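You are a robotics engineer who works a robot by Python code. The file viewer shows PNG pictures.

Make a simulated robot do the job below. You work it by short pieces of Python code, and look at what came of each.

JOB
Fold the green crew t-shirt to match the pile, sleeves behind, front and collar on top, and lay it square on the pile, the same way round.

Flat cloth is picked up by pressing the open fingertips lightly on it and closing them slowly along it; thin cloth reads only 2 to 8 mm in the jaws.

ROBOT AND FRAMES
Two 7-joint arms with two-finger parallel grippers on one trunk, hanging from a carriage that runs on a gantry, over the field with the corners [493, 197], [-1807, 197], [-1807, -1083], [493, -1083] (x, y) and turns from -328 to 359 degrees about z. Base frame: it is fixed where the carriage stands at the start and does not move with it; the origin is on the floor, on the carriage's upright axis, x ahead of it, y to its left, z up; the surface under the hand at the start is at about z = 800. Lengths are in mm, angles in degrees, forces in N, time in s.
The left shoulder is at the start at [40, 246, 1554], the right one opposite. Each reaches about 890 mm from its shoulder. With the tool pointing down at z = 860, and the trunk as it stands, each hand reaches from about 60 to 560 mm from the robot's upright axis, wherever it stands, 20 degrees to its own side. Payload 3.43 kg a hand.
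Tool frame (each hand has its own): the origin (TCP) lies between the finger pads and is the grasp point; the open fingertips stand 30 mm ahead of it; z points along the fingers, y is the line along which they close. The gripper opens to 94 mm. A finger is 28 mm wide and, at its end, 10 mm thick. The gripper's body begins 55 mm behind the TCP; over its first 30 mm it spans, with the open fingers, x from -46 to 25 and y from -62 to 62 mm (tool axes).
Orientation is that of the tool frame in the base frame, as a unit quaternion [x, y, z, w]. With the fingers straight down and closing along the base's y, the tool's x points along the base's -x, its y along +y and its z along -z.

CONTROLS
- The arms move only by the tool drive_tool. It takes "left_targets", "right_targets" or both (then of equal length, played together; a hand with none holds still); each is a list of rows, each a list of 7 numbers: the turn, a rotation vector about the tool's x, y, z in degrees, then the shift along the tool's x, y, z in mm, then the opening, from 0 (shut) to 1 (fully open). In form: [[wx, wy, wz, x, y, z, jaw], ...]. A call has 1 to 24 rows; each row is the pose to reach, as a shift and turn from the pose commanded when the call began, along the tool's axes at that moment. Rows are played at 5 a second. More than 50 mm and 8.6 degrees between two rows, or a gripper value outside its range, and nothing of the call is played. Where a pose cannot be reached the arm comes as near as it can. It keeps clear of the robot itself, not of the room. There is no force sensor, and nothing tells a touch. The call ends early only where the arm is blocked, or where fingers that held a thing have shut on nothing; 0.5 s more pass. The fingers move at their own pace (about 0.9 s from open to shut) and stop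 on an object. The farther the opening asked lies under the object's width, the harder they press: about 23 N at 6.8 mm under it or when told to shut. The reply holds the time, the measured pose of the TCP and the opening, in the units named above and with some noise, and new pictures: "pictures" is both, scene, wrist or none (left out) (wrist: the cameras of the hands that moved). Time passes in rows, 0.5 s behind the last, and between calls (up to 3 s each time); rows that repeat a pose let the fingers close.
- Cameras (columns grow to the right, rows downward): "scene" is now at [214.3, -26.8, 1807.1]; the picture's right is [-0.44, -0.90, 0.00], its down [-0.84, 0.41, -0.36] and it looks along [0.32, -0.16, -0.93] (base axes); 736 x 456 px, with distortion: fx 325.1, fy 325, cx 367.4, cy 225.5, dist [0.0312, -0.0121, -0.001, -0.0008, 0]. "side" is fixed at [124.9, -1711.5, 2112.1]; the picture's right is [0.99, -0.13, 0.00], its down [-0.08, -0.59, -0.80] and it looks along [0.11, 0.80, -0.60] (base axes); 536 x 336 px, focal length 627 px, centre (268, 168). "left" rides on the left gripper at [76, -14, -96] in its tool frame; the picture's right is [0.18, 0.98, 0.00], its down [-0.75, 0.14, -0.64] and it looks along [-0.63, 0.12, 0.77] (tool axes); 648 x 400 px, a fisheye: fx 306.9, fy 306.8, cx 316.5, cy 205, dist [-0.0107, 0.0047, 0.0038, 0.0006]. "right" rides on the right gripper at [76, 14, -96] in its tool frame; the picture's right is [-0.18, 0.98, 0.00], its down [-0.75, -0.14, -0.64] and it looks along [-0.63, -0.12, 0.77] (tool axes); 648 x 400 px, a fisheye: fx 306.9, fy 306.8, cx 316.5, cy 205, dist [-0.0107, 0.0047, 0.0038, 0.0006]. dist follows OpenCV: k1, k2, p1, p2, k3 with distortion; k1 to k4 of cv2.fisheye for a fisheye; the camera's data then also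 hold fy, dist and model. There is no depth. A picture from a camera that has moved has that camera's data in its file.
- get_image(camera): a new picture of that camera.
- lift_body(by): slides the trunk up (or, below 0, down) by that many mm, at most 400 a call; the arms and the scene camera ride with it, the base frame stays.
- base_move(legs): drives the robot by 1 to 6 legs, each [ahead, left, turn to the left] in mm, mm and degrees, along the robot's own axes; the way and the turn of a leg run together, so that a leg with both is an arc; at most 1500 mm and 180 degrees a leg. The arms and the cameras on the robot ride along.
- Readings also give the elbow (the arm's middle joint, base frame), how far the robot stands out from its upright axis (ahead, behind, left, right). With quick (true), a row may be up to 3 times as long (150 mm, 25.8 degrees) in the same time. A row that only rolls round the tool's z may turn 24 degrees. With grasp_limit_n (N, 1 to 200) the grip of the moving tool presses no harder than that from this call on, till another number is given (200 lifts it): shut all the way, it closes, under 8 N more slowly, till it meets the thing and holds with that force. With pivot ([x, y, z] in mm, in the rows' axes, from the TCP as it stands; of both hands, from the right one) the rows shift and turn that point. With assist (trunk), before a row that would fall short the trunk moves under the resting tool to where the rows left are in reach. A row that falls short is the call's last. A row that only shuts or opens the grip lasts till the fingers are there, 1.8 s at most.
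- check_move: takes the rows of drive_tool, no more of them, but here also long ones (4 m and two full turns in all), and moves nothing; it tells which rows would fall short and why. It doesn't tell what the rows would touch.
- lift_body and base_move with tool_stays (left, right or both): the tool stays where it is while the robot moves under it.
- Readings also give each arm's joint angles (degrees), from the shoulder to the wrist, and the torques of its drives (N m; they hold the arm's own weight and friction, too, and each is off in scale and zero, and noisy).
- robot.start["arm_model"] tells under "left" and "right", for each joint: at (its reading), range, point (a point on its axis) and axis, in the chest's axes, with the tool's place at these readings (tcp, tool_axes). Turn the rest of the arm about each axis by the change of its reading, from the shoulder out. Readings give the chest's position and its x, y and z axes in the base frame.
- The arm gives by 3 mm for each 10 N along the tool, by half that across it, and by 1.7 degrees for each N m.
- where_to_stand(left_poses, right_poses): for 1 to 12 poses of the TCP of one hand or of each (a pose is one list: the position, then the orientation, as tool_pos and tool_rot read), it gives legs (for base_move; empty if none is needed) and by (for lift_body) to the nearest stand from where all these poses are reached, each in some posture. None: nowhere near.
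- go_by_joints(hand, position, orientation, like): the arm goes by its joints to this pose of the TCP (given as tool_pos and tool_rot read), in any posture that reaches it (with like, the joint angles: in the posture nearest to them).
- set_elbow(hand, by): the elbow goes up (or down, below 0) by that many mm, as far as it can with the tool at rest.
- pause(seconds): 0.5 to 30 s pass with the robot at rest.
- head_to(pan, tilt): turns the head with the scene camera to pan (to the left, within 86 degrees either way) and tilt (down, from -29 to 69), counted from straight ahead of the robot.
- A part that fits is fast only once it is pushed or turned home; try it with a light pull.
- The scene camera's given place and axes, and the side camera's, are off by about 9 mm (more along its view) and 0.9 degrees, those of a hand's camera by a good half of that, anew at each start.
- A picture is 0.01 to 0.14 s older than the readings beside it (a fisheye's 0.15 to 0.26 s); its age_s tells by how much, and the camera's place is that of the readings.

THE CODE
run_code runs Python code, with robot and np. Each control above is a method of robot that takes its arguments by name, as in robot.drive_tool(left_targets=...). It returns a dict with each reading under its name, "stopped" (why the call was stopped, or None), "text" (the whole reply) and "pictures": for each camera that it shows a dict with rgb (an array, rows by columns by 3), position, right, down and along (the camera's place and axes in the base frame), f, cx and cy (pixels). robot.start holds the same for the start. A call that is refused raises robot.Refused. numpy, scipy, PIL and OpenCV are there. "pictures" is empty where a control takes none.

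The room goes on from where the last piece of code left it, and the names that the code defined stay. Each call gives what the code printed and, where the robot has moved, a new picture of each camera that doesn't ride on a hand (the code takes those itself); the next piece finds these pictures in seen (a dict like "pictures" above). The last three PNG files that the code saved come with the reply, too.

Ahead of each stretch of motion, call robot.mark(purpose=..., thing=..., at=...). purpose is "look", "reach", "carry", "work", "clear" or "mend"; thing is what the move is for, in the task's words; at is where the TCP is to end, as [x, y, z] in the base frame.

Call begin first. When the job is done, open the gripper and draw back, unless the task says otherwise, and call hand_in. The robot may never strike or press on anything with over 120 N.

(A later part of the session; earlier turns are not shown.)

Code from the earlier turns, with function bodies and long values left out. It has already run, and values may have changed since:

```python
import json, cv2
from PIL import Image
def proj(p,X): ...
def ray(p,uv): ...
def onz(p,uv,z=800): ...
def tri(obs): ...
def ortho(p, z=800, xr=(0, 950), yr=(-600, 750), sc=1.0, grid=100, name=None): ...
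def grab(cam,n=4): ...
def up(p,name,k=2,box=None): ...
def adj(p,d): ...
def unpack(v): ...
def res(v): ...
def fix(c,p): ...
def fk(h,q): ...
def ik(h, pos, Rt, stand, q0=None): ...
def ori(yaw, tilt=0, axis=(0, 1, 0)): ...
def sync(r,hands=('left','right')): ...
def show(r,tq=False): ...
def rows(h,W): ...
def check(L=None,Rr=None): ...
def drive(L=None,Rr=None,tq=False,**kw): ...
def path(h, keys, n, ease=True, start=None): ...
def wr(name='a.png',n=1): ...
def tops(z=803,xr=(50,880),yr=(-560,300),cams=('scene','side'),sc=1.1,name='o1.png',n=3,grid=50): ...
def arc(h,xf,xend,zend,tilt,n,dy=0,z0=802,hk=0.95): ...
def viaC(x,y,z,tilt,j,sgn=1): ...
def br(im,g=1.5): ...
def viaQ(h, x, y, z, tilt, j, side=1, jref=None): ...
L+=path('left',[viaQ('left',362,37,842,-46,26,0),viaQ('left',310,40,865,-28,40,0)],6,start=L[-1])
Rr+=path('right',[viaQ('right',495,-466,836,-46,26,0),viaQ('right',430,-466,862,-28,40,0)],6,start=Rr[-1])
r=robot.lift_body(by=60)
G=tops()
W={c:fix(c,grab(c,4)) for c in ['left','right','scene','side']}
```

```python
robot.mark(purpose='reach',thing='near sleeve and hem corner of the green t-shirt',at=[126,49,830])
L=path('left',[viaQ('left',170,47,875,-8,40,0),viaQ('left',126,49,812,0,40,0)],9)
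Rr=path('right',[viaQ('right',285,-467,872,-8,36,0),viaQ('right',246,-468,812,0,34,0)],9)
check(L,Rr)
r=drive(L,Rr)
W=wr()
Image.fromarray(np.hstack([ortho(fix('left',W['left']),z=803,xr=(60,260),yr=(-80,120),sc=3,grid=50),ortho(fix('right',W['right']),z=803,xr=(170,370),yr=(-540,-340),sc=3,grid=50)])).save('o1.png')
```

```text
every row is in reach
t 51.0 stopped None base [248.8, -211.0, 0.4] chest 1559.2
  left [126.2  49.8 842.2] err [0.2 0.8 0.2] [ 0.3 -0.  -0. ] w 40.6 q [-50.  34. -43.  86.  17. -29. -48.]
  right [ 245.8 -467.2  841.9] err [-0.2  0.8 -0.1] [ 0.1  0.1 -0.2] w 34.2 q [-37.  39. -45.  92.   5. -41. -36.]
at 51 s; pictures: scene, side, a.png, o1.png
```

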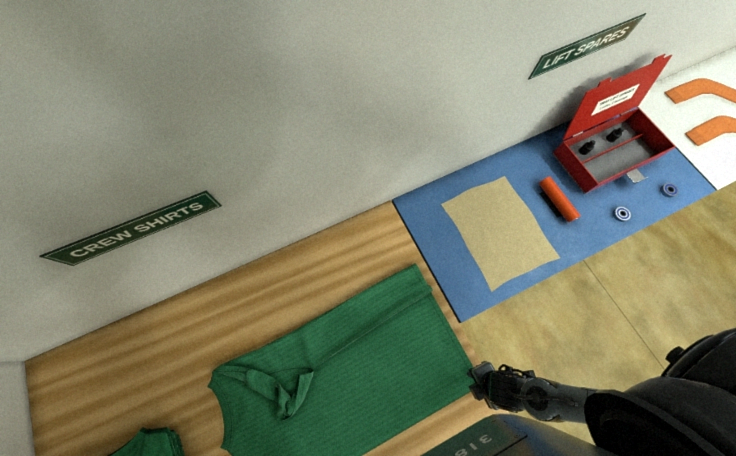

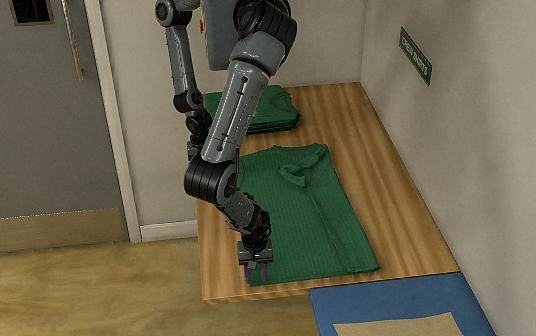

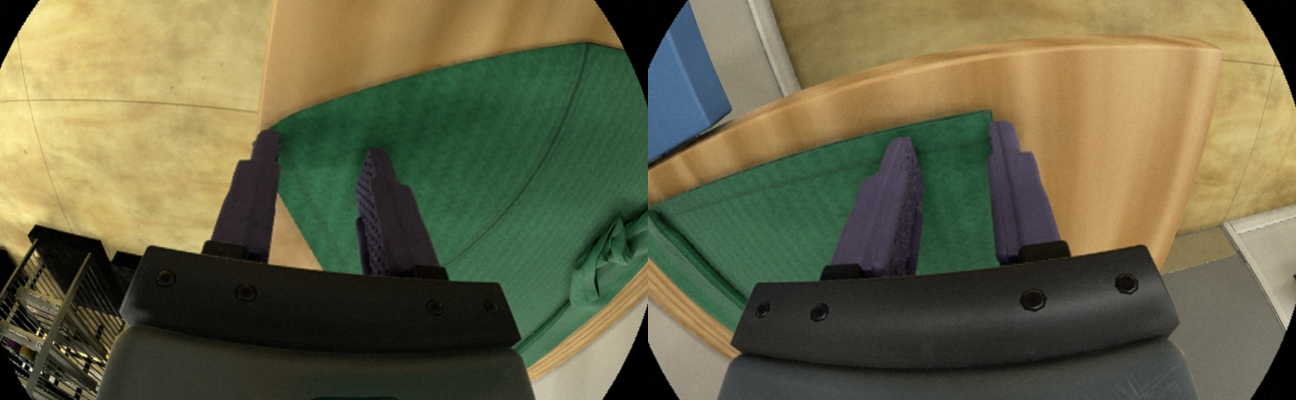

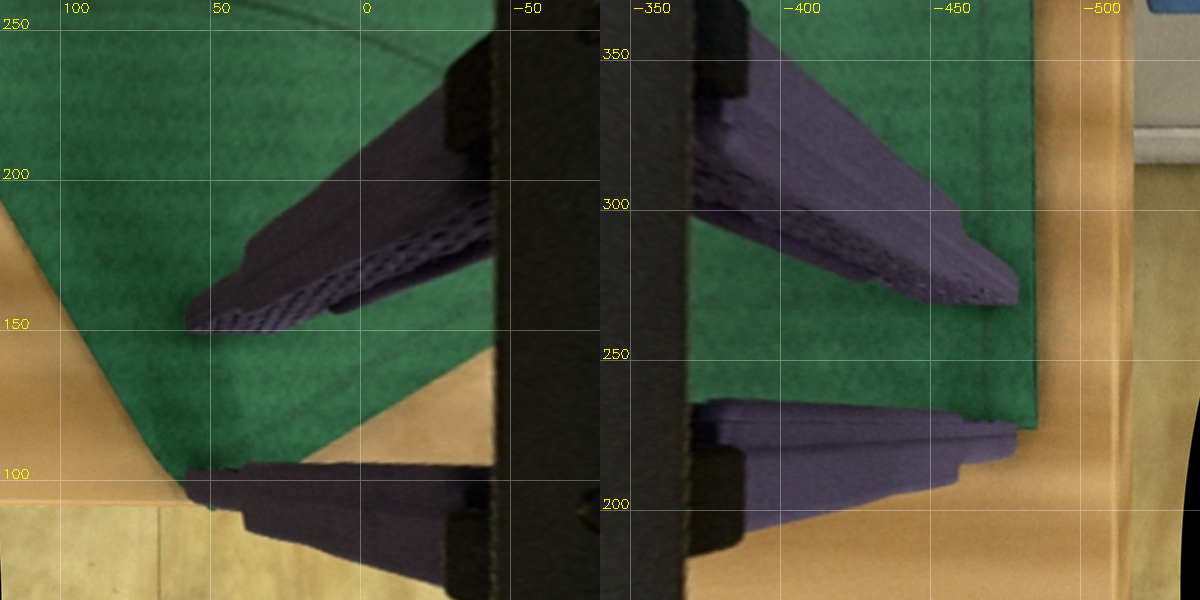

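```python
robot.mark(purpose='work',thing='pinch the near sleeve and hem corner of the green t-shirt',at=[143,49,830])
L=[viaQ('left',146,49,z,0,40,1) for z in(805,801,799.7)]+[viaQ('left',146,49,799.7,0,j,1,max(j,4)) for j in(34,28,22,16,10,0,0)]
Rr=[viaQ('right',267,-469,z,0,34,1) for z in(805,801,799.7)]+[viaQ('right',267,-469,799.7,0,j,1,max(j,4)) for j in(29,24,19,14,9,0,0)]
r=drive(L,Rr,tq=True)
W=wr(); G=tops()
```

```text
t 53.5 stopped None base [248.8, -211.0, 0.4] chest 1559.2
  left [141.3  48.8 832.5] err [-2.7 -0.2  2.8] [0.3 0.2 0.2] w 4.5 q [-47.  33. -43.  85.  15. -30. -47.] tq [-8.81, 2.93, -0.93, 2.44, 0.21, 0.27, 0.15]
  right [ 262.7 -468.5  831.9] err [-2.3  0.5  2.2] [-0.   0.5  0. ] w 0.0 q [-35.  38. -44.  90.   2. -41. -36.] tq [-2.56, 6.09, 0.29, 3.52, 0.36, 0.17, -0.05]
at 54 s; pictures: scene, side, a.png, o1.png
```

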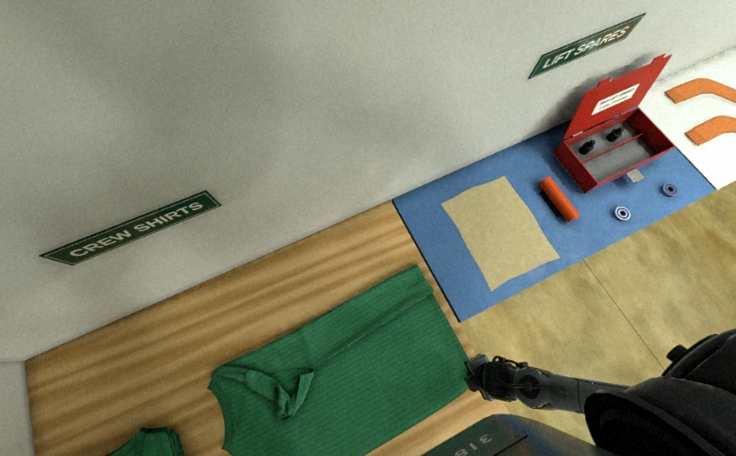

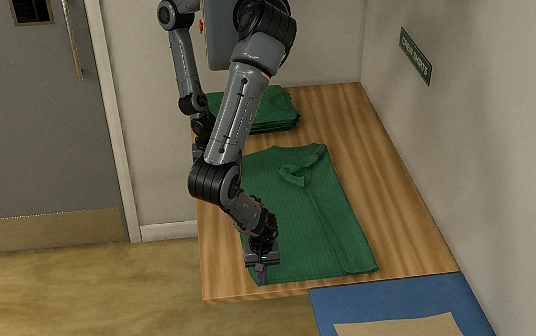

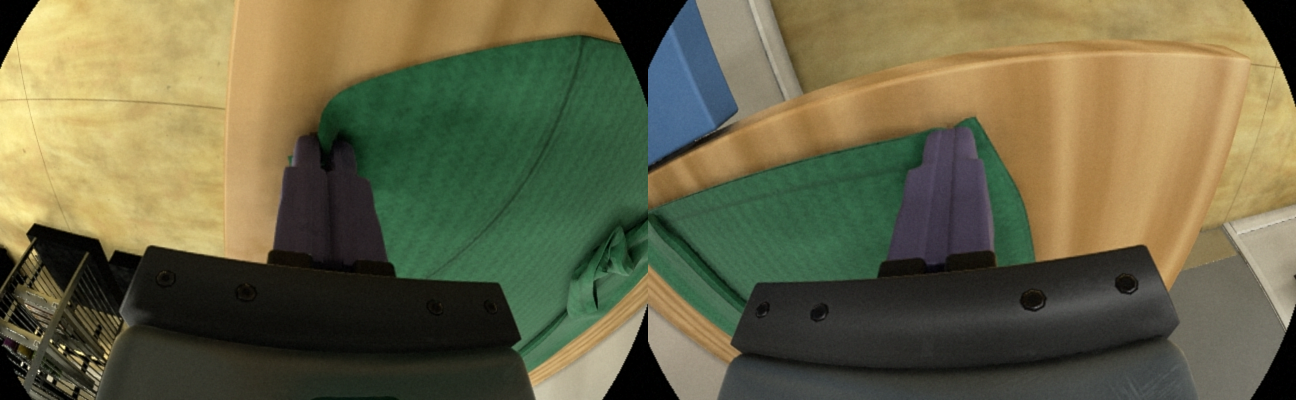

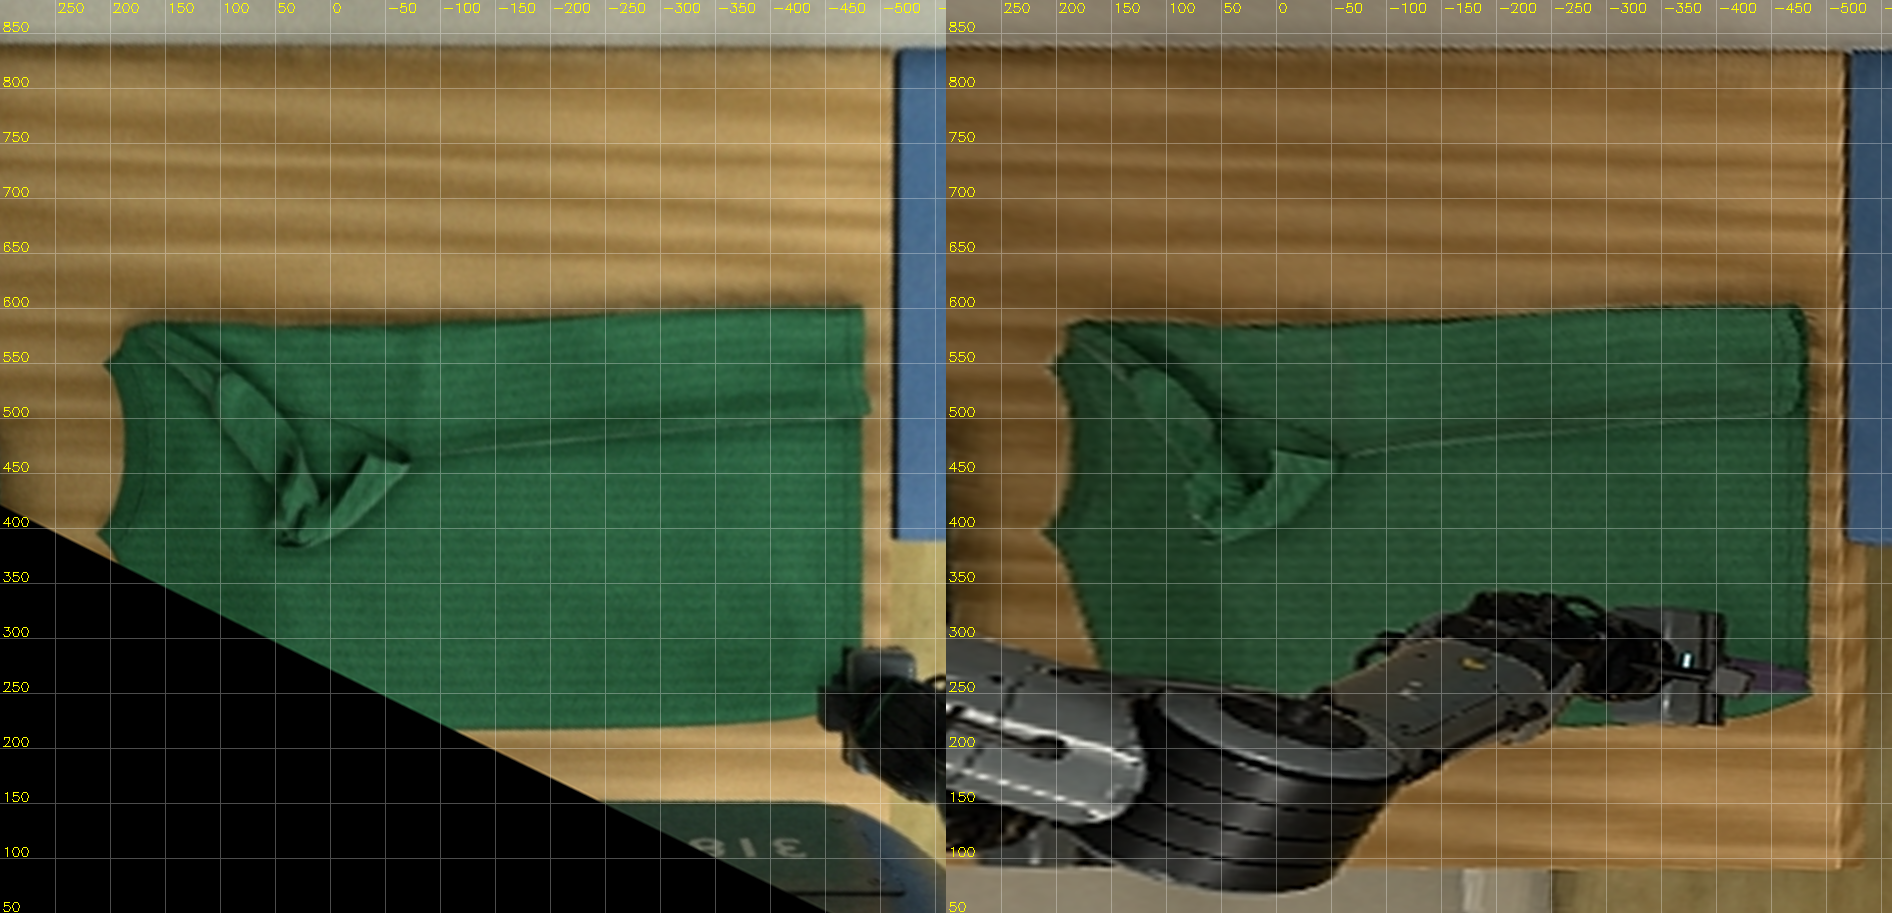

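```python
W={c:grab(c,5) for c in ['left','right']}
Image.fromarray(br(cv2.resize(W['right']['rgb'][80:280,200:420],None,fx=6,fy=6,interpolation=cv2.INTER_CUBIC),1.5)).save('a.png')
Image.fromarray(br(cv2.resize(W['left']['rgb'][60:260,240:460],None,fx=4,fy=4,interpolation=cv2.INTER_CUBIC),1.5)).save('b.png')
```

```text
at 54 s; pictures: a.png, b.png
```

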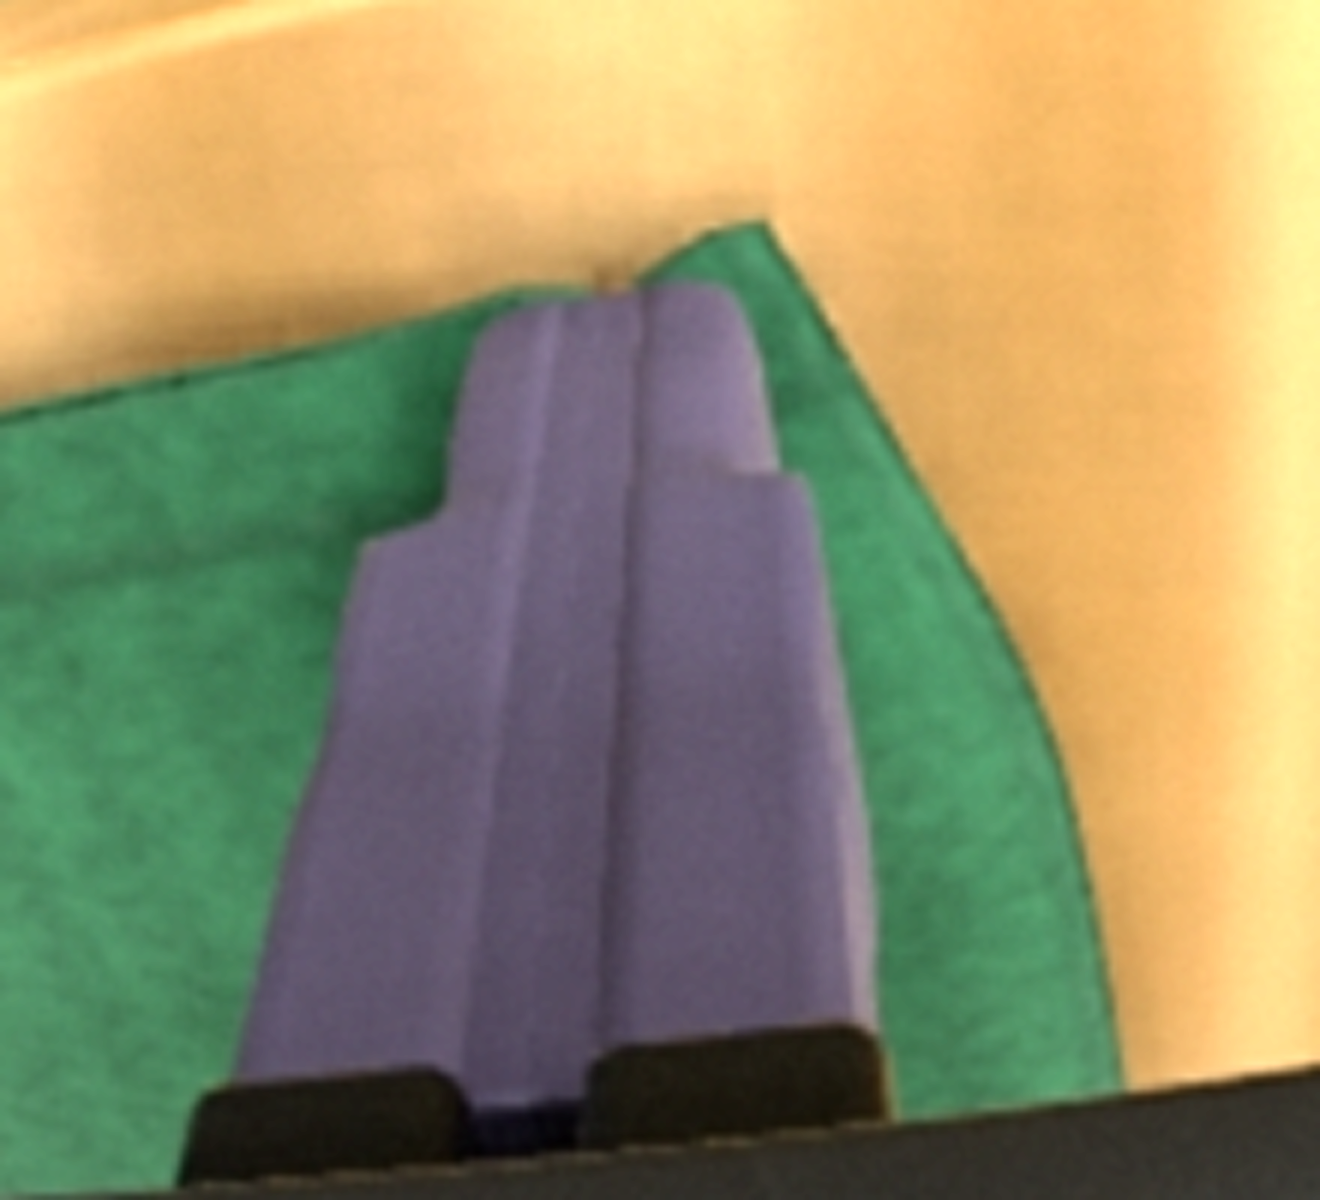

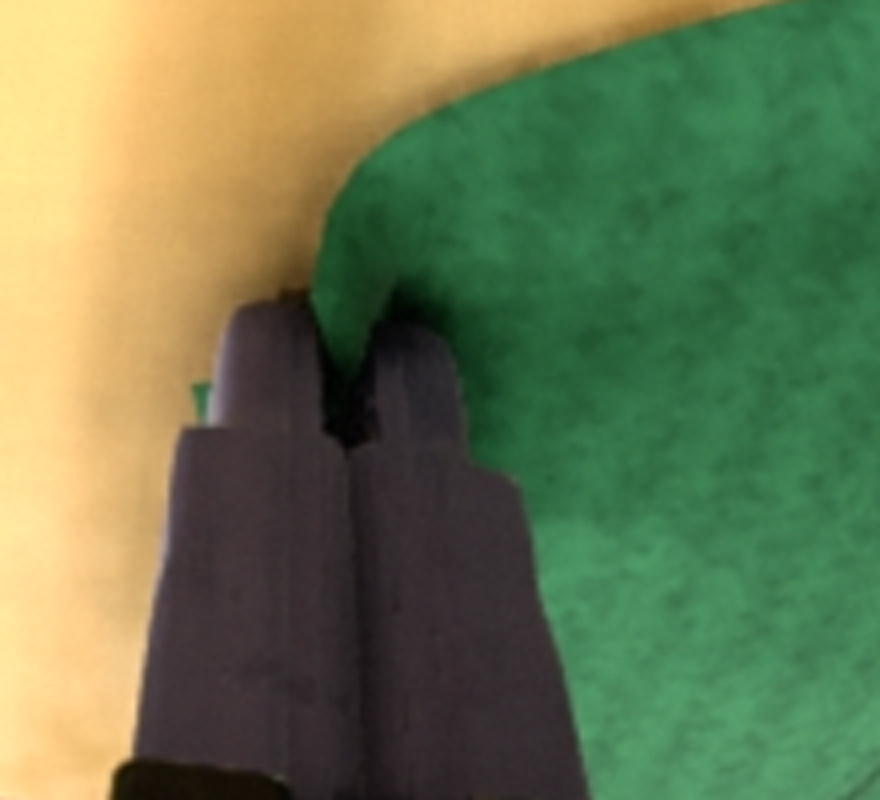

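```python
robot.mark(purpose='mend',thing='pinch the near hem corner of the green t-shirt anew',at=[258,-469,842])
Rr=[viaQ('right',265,-469,808,0,0,0),viaQ('right',262,-469,813,0,25,0),viaQ('right',259,-469,813,0,50,0)]
r=drive(None,Rr)
W={'right':grab('right',3)}
Image.fromarray(np.hstack([br(cv2.resize(W['right']['rgb'][60:260,200:420],None,fx=3,fy=3,interpolation=cv2.INTER_CUBIC),1.3),ortho(fix('right',W['right']),z=803,xr=(170,370),yr=(-540,-340),sc=3,grid=50)])).save('o1.png')
```

```text
t 55.6 stopped None base [248.8, -211.0, 0.4] chest 1559.2
  left [141.7  48.9 832.5] err [-2.3 -0.1  2.8] [0.2 0.2 0.2] w 4.5 q [-47.  33. -43.  85.  15. -30. -47.]
  right [ 258.  -468.7  843.5] err [-1.   0.3  0.5] [ 0.2 -0.1 -0.2] w 50.2 q [-36.  39. -44.  93.   3. -42. -36.]
at 56 s; pictures: scene, side, o1.png
```

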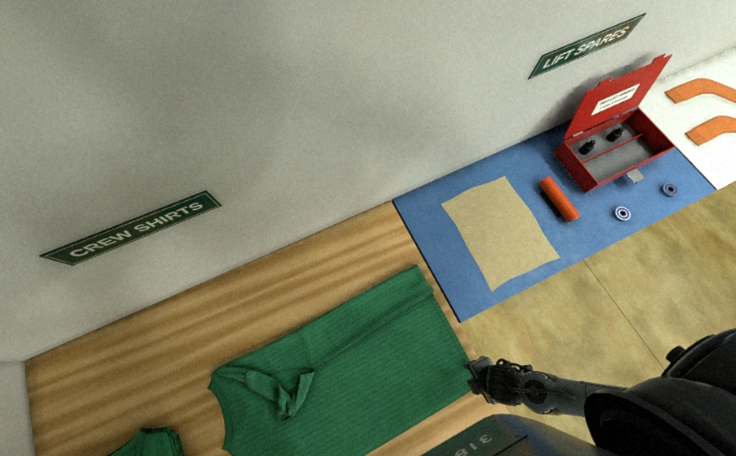

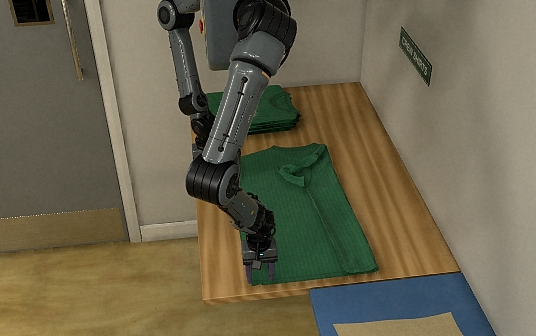

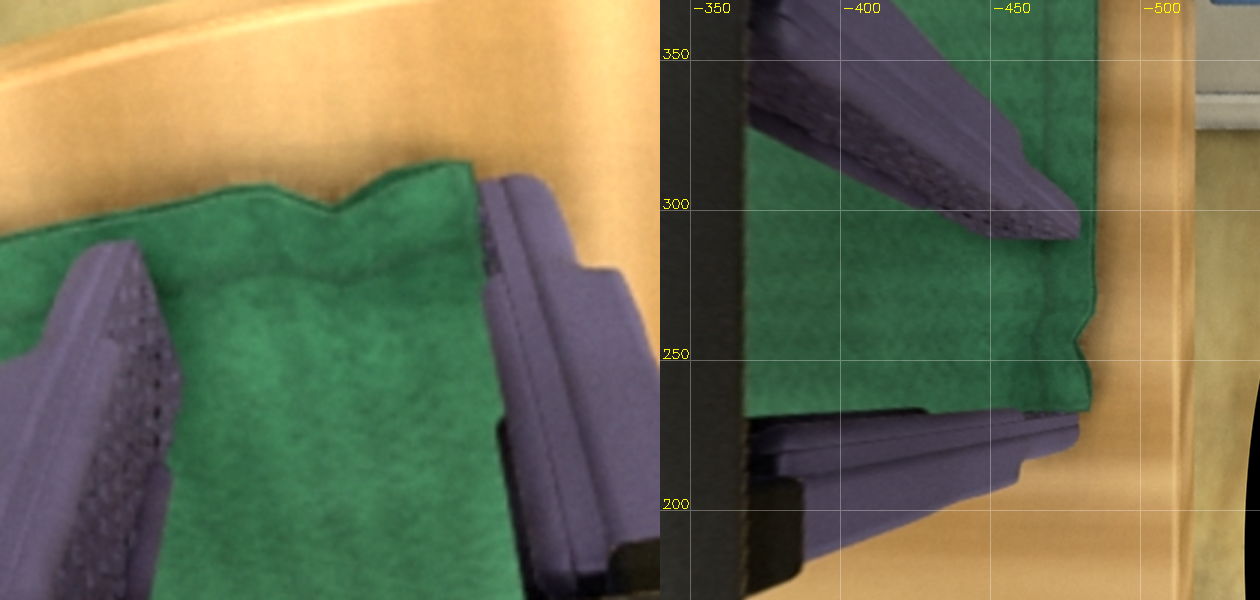

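```python
Rr=[viaQ('right',284,-468,z,0,46,1) for z in(806,802,800)]+[viaQ('right',284,-468,800,0,j,1,max(j,4)) for j in(41,36,31,26,21,16,10,0,0)]
r=drive(None,Rr,tq=True)
W=wr(); G=tops()
```

```text
t 58.1 stopped None base [248.8, -211.0, 0.4] chest 1559.2
  left [141.7  48.9 832.5] err [-2.3 -0.1  2.8] [0.3 0.2 0.2] w 4.5 q [-47.  33. -43.  85.  15. -30. -47.] tq [-8.56, 3.14, -1.05, 2.6, 0.12, -0.01, 0.12]
  right [ 280.1 -467.   831.9] err [-1.9  1.   1.9] [-0.1  0.2  0.2] w 4.2 q [-33.  37. -43.  90.   0. -42. -36.] tq [-2.28, 5.6, 0.41, 4.13, 0.23, 0.18, -0.02]
at 58 s; pictures: scene, side, a.png, o1.png
```

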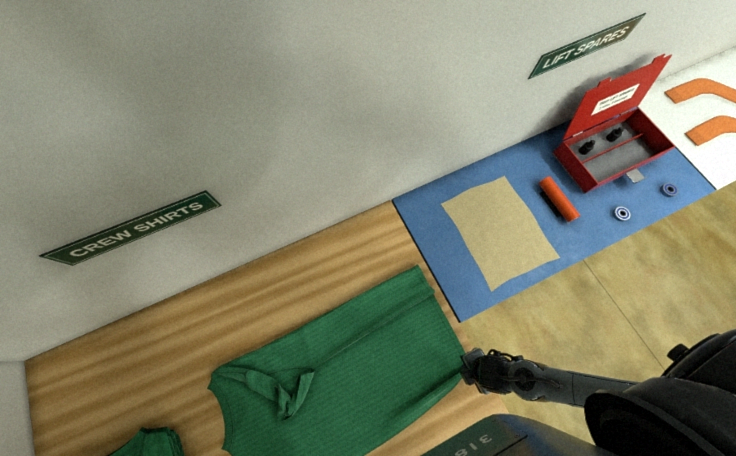

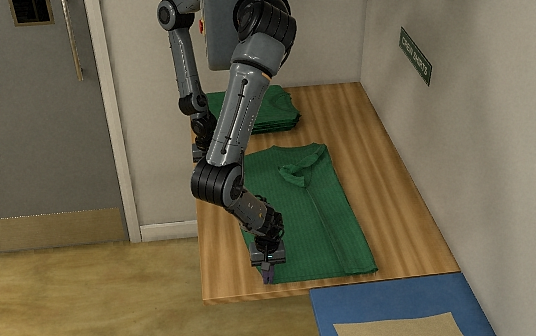

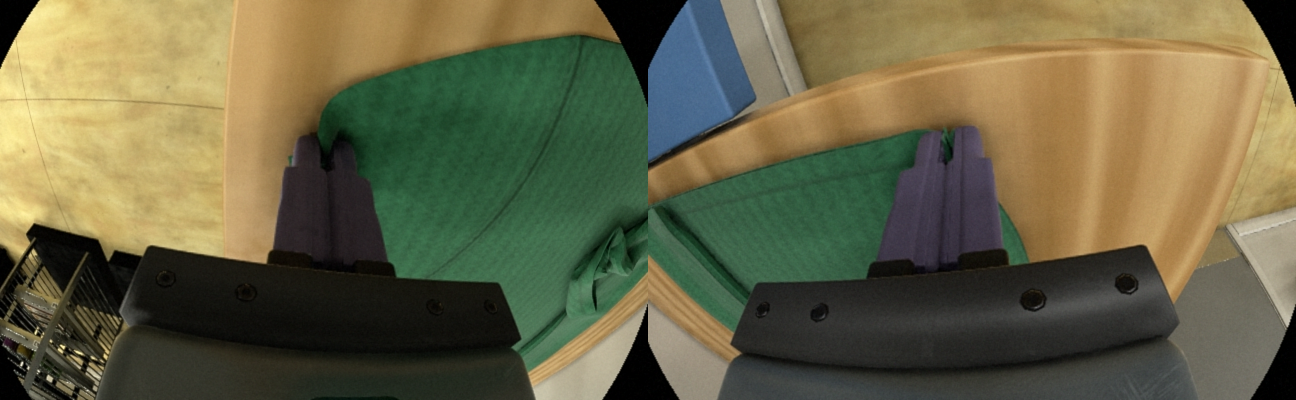

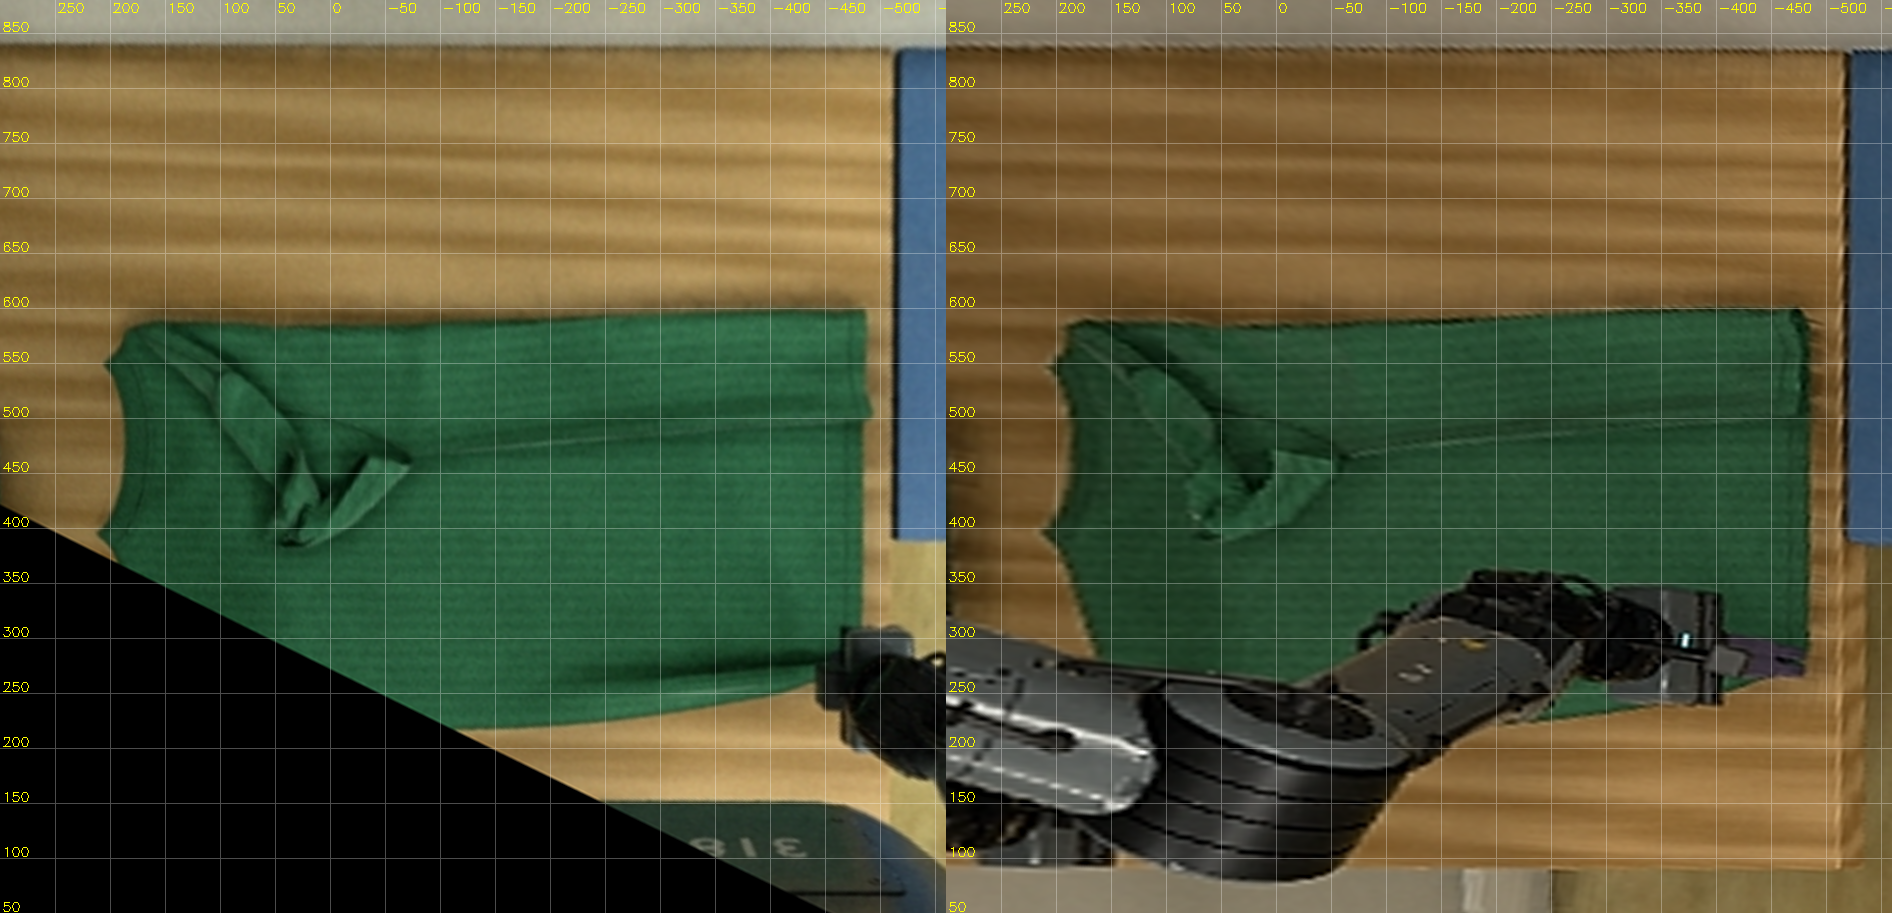

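```python
L=path('left',[viaQ('left',165,49,865,4,0,0),viaQ('left',225,48,935,10,0,0),viaQ('left',315,47,972,22,0,0),viaQ('left',410,46,925,36,0,0),viaQ('left',464,46,852,45,0,0)],20)
Rr=path('right',[viaQ('right',286,-468,820,4,0,0),viaQ('right',298,-468,837,10,0,0),viaQ('right',321,-468,848,22,0,0),viaQ('right',343,-468,841,36,0,0),viaQ('right',354,-468,828,45,0,0)],20)
check(L,Rr)
for a,b in zip(L,Rr): print(a[0]+a[1].apply([0,0,30]),b[0]+b[1].apply([0,0,30]))
```

```text
every row is in reach
[147.1  49.  815.3] [ 283.1 -468.   808.3]
[151.9  49.  832.6] [ 284.9 -468.   816.5]
[158.7  49.  851. ] [ 287.6 -468.   823.7]
[167.5  49.  869.9] [ 291.8 -468.   830.6]
[180.   48.8 890.1] [ 296.8 -468.   836. ]
[196.6  48.5 910.6] [ 301.6 -468.   839.4]
[216.2  48.1 928.7] [ 306.6 -468.   842.5]
[237.4  47.8 943. ] [ 311.8 -468.   845.2]
[262.4  47.6 956.7] [ 317.  -468.   847.2]
[289.4  47.3 967.4] [ 321.9 -468.   848.1]
[315.6  47.  972. ] [ 326.5 -468.   847.9]
[340.9  46.7 967.6] [ 331.  -468.   846.8]
[365.8  46.4 956.1] [ 335.2 -468.   845.1]
[388.5  46.1 941.5] [ 339.  -468.   843.2]
[407.6  46.  926.9] [ 342.5 -468.   841.3]
[423.4  46.  912.7] [ 345.5 -468.   839.2]
[436.8  46.  897.1] [ 348.2 -468.   836.5]
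[447.9  46.  881.2] [ 350.4 -468.   833.5]
[456.9  46.  865.9] [ 352.4 -468.   830.6]
[464.  46. 852.] [ 354. -468.  828.]
at 58 s; pictures: scene, side
```

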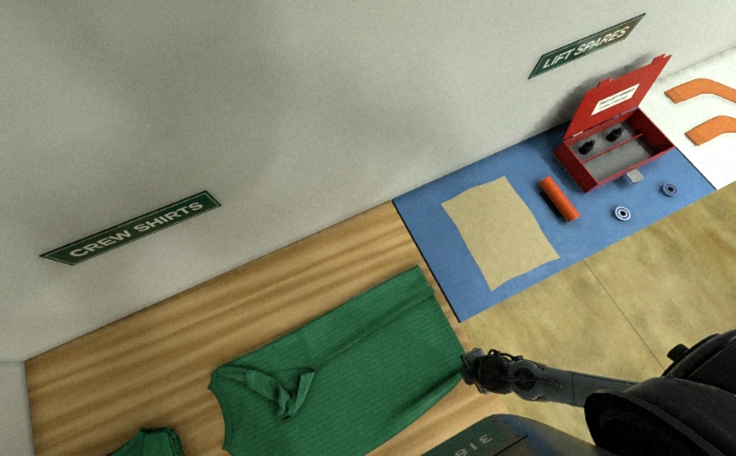

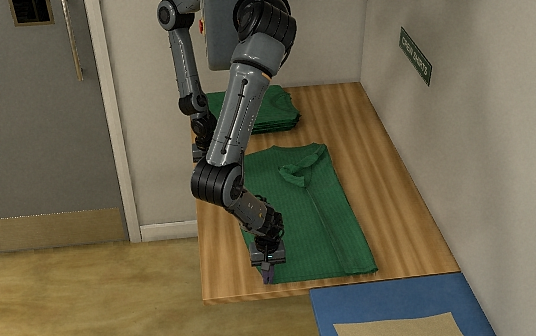

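```python
robot.mark(purpose='work',thing='fold the near side and sleeve of the green t-shirt over its back',at=[float(v) for v in L[-1][0]])
r=drive(L,Rr)
W=wr(); G=tops(); up(G['side'],'b.png',5,(170,70,480,320))
```

```text
t 64.3 stopped None base [248.8, -211.0, 0.4] chest 1559.2
  left [485.3  46.4 873.5] err [0.1 0.4 0.3] [ 0.2 -0.1  0.2] w 3.8 q [  42.    8. -114.   23.  -76.   21.   18.]
  right [ 375.  -468.1  849.7] err [-0.2 -0.1  0.5] [ 0.  -0.1  0. ] w 4.2 q [ -5.   3.  12.  53. -68. -96. -33.]
at 65 s; pictures: scene, side, a.png, o1.png, b.png
```

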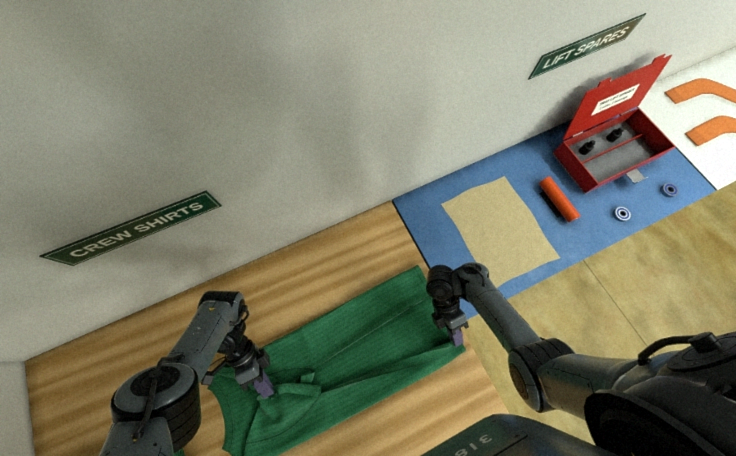

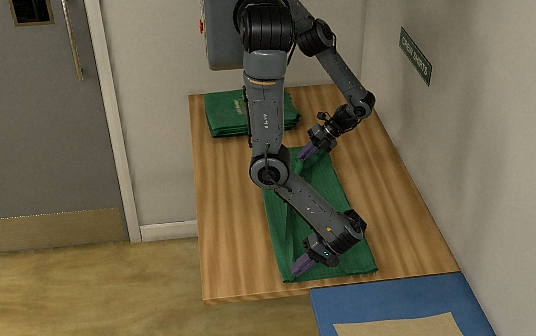

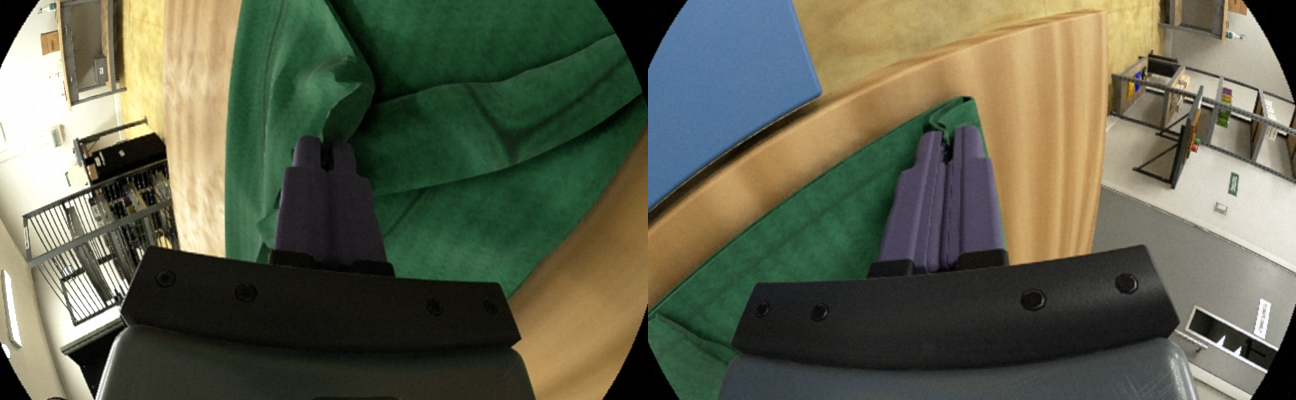

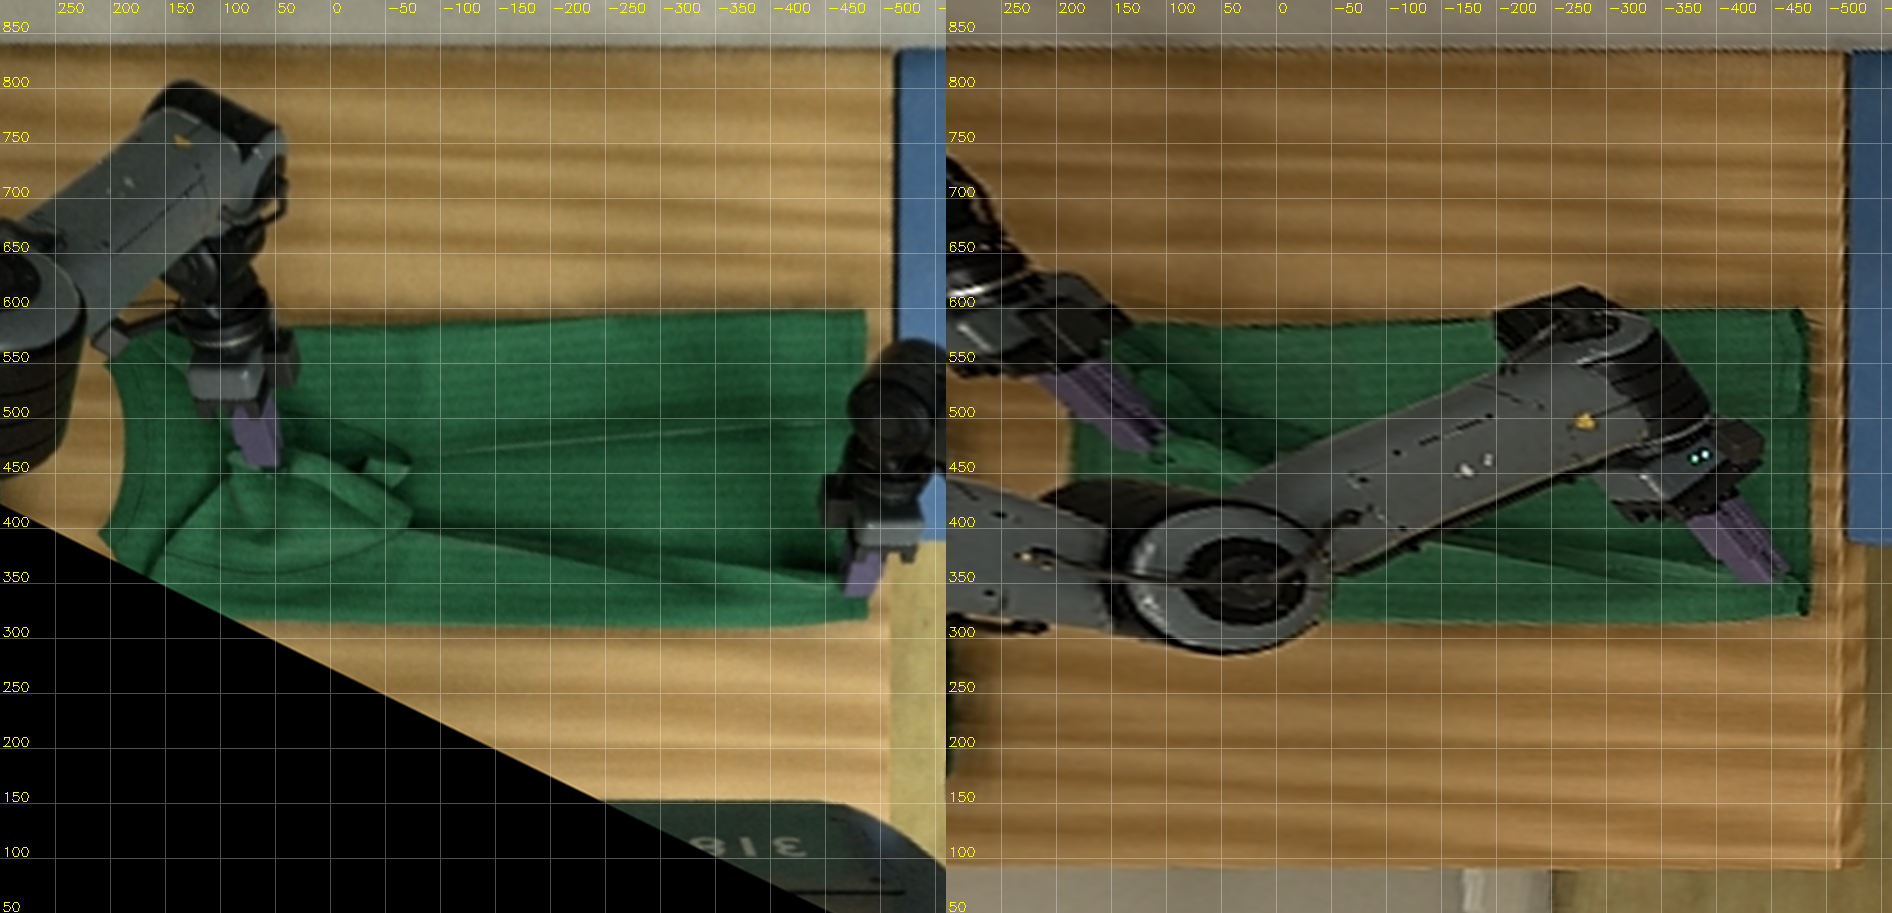

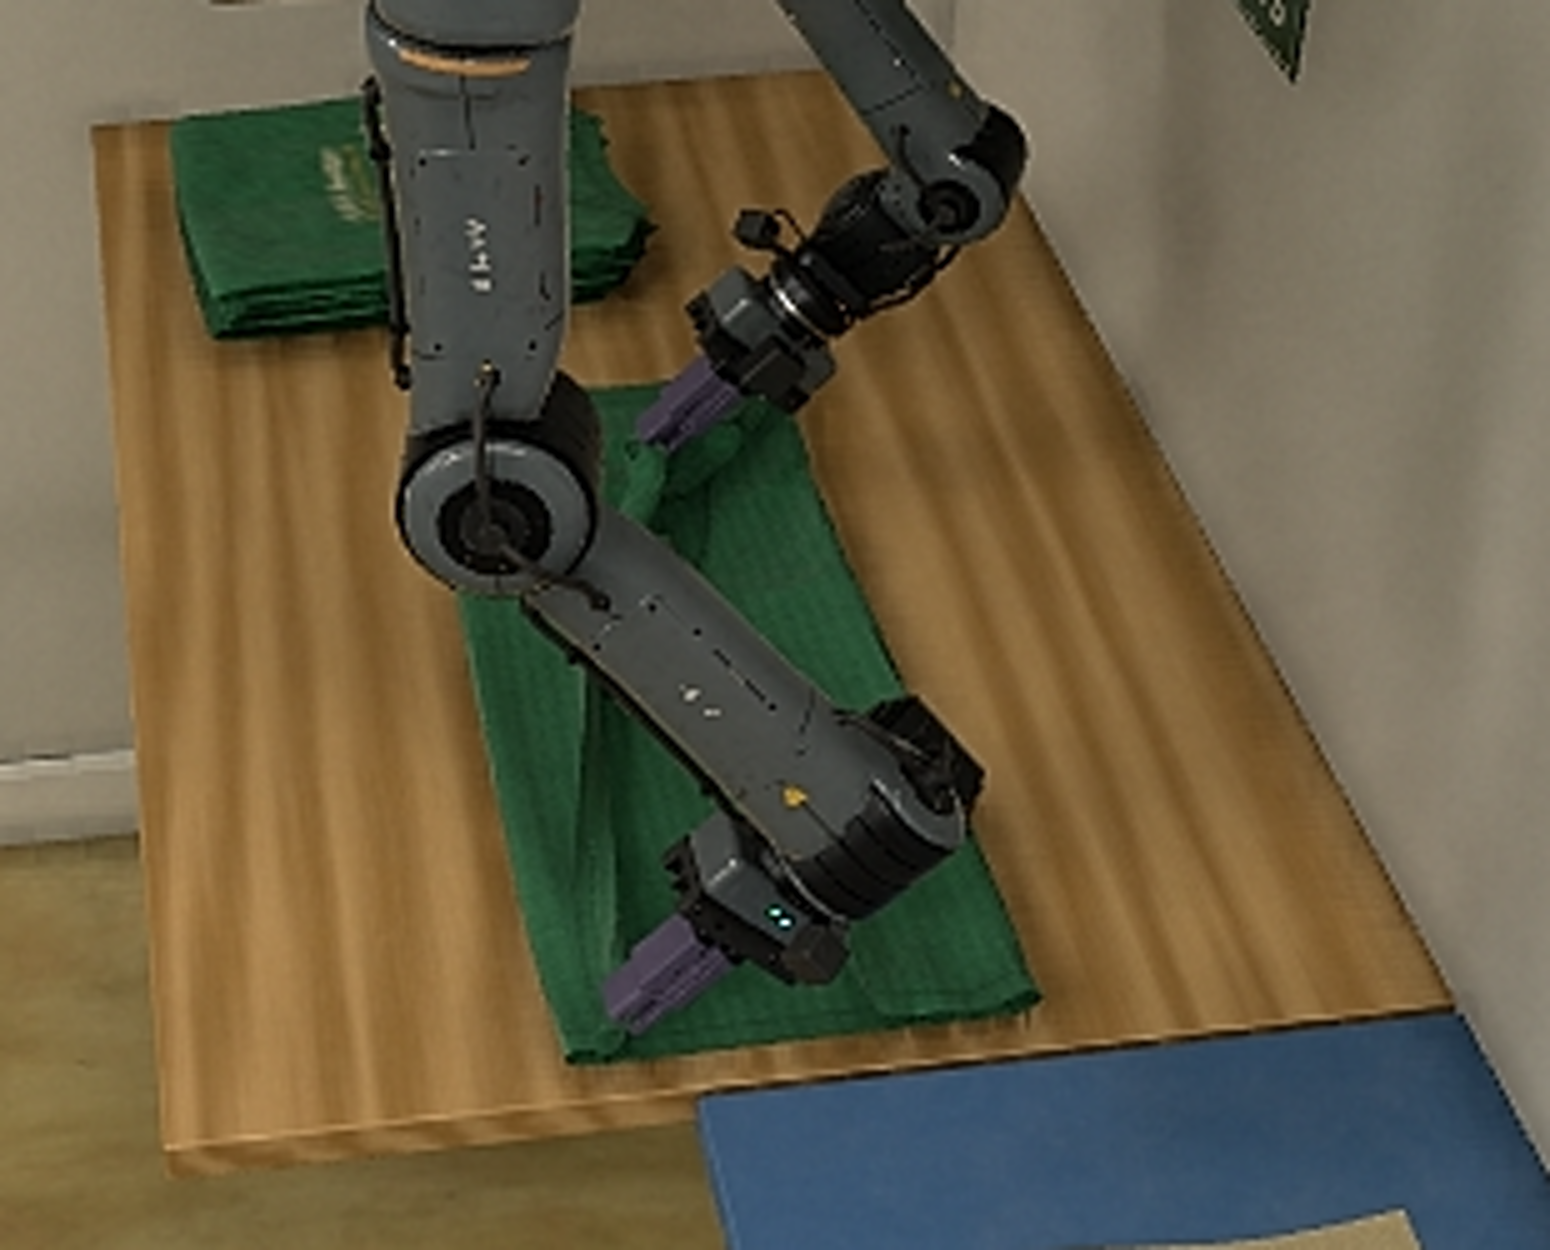

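```python
L=path('left',[viaQ('left',478,46,841,40,0,0)],4); Rr=path('right',[viaQ('right',382,-468,823,45,0,0)],4)
L+=[viaQ('left',478+d,46,841+e,40,j,0) for j,d,e in((12,0,0),(22,1,1),(26,3,2))]
Rr+=[viaQ('right',382+d,-468,823+e,45,j,0) for j,d,e in((12,0,0),(22,1,2),(26,3,4))]
L+=path('left',[viaQ('left',520,46,845,28,28,0),viaQ('left',550,60,900,10,40,0)],8,start=L[-1])
Rr+=path('right',[viaQ('right',430,-468,826,30,28,0),viaQ('right',470,-462,890,10,40,0)],8,start=Rr[-1])
check(L,Rr)
robot.mark(purpose='work',thing='set the near fold of the green t-shirt on its line',at=[float(v) for v in L[3][0]])
r=drive(L[:4],Rr[:4])
robot.mark(purpose='clear',thing='let go of the near flap of the green t-shirt',at=[float(v) for v in L[-1][0]])
r=drive(L[4:],Rr[4:])
W=wr(); G=tops(); up(G['side'],'b.png',5,(170,70,480,320))
```

```text
every row is in reach
t 66.3 stopped None base [248.8, -211.0, 0.4] chest 1559.8
  left [497.4  46.9 863.7] err [ 0.1  0.9 -0.3] [0.1 0.  0.2] w 3.8 q [  43.   13. -113.   33.  -71.   16.   24.]
  right [ 403.  -467.7  844. ] err [-0.2  0.3 -0.2] [ 0.  -0.1  0. ] w 4.2 q [  0.   4.   9.  46. -63. -93. -36.]
t 69.8 stopped None base [248.8, -211.0, 0.4] chest 1559.7
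  left [555.2  59.3 929.9] err [-0.  -0.7  0.4] [ 0.3 -0.1  0.1] w 40.0 q [  50.   42. -103.   86.  -54.  -20.   39.]
  right [ 475.4 -462.1  919.8] err [ 0.2 -0.1  0.3] [ 0.3  0.1 -0.2] w 41.0 q [-18.  11.   2.  93. -64. -78. -26.]
at 70 s; pictures: scene, side, a.png, o1.png, b.png
```

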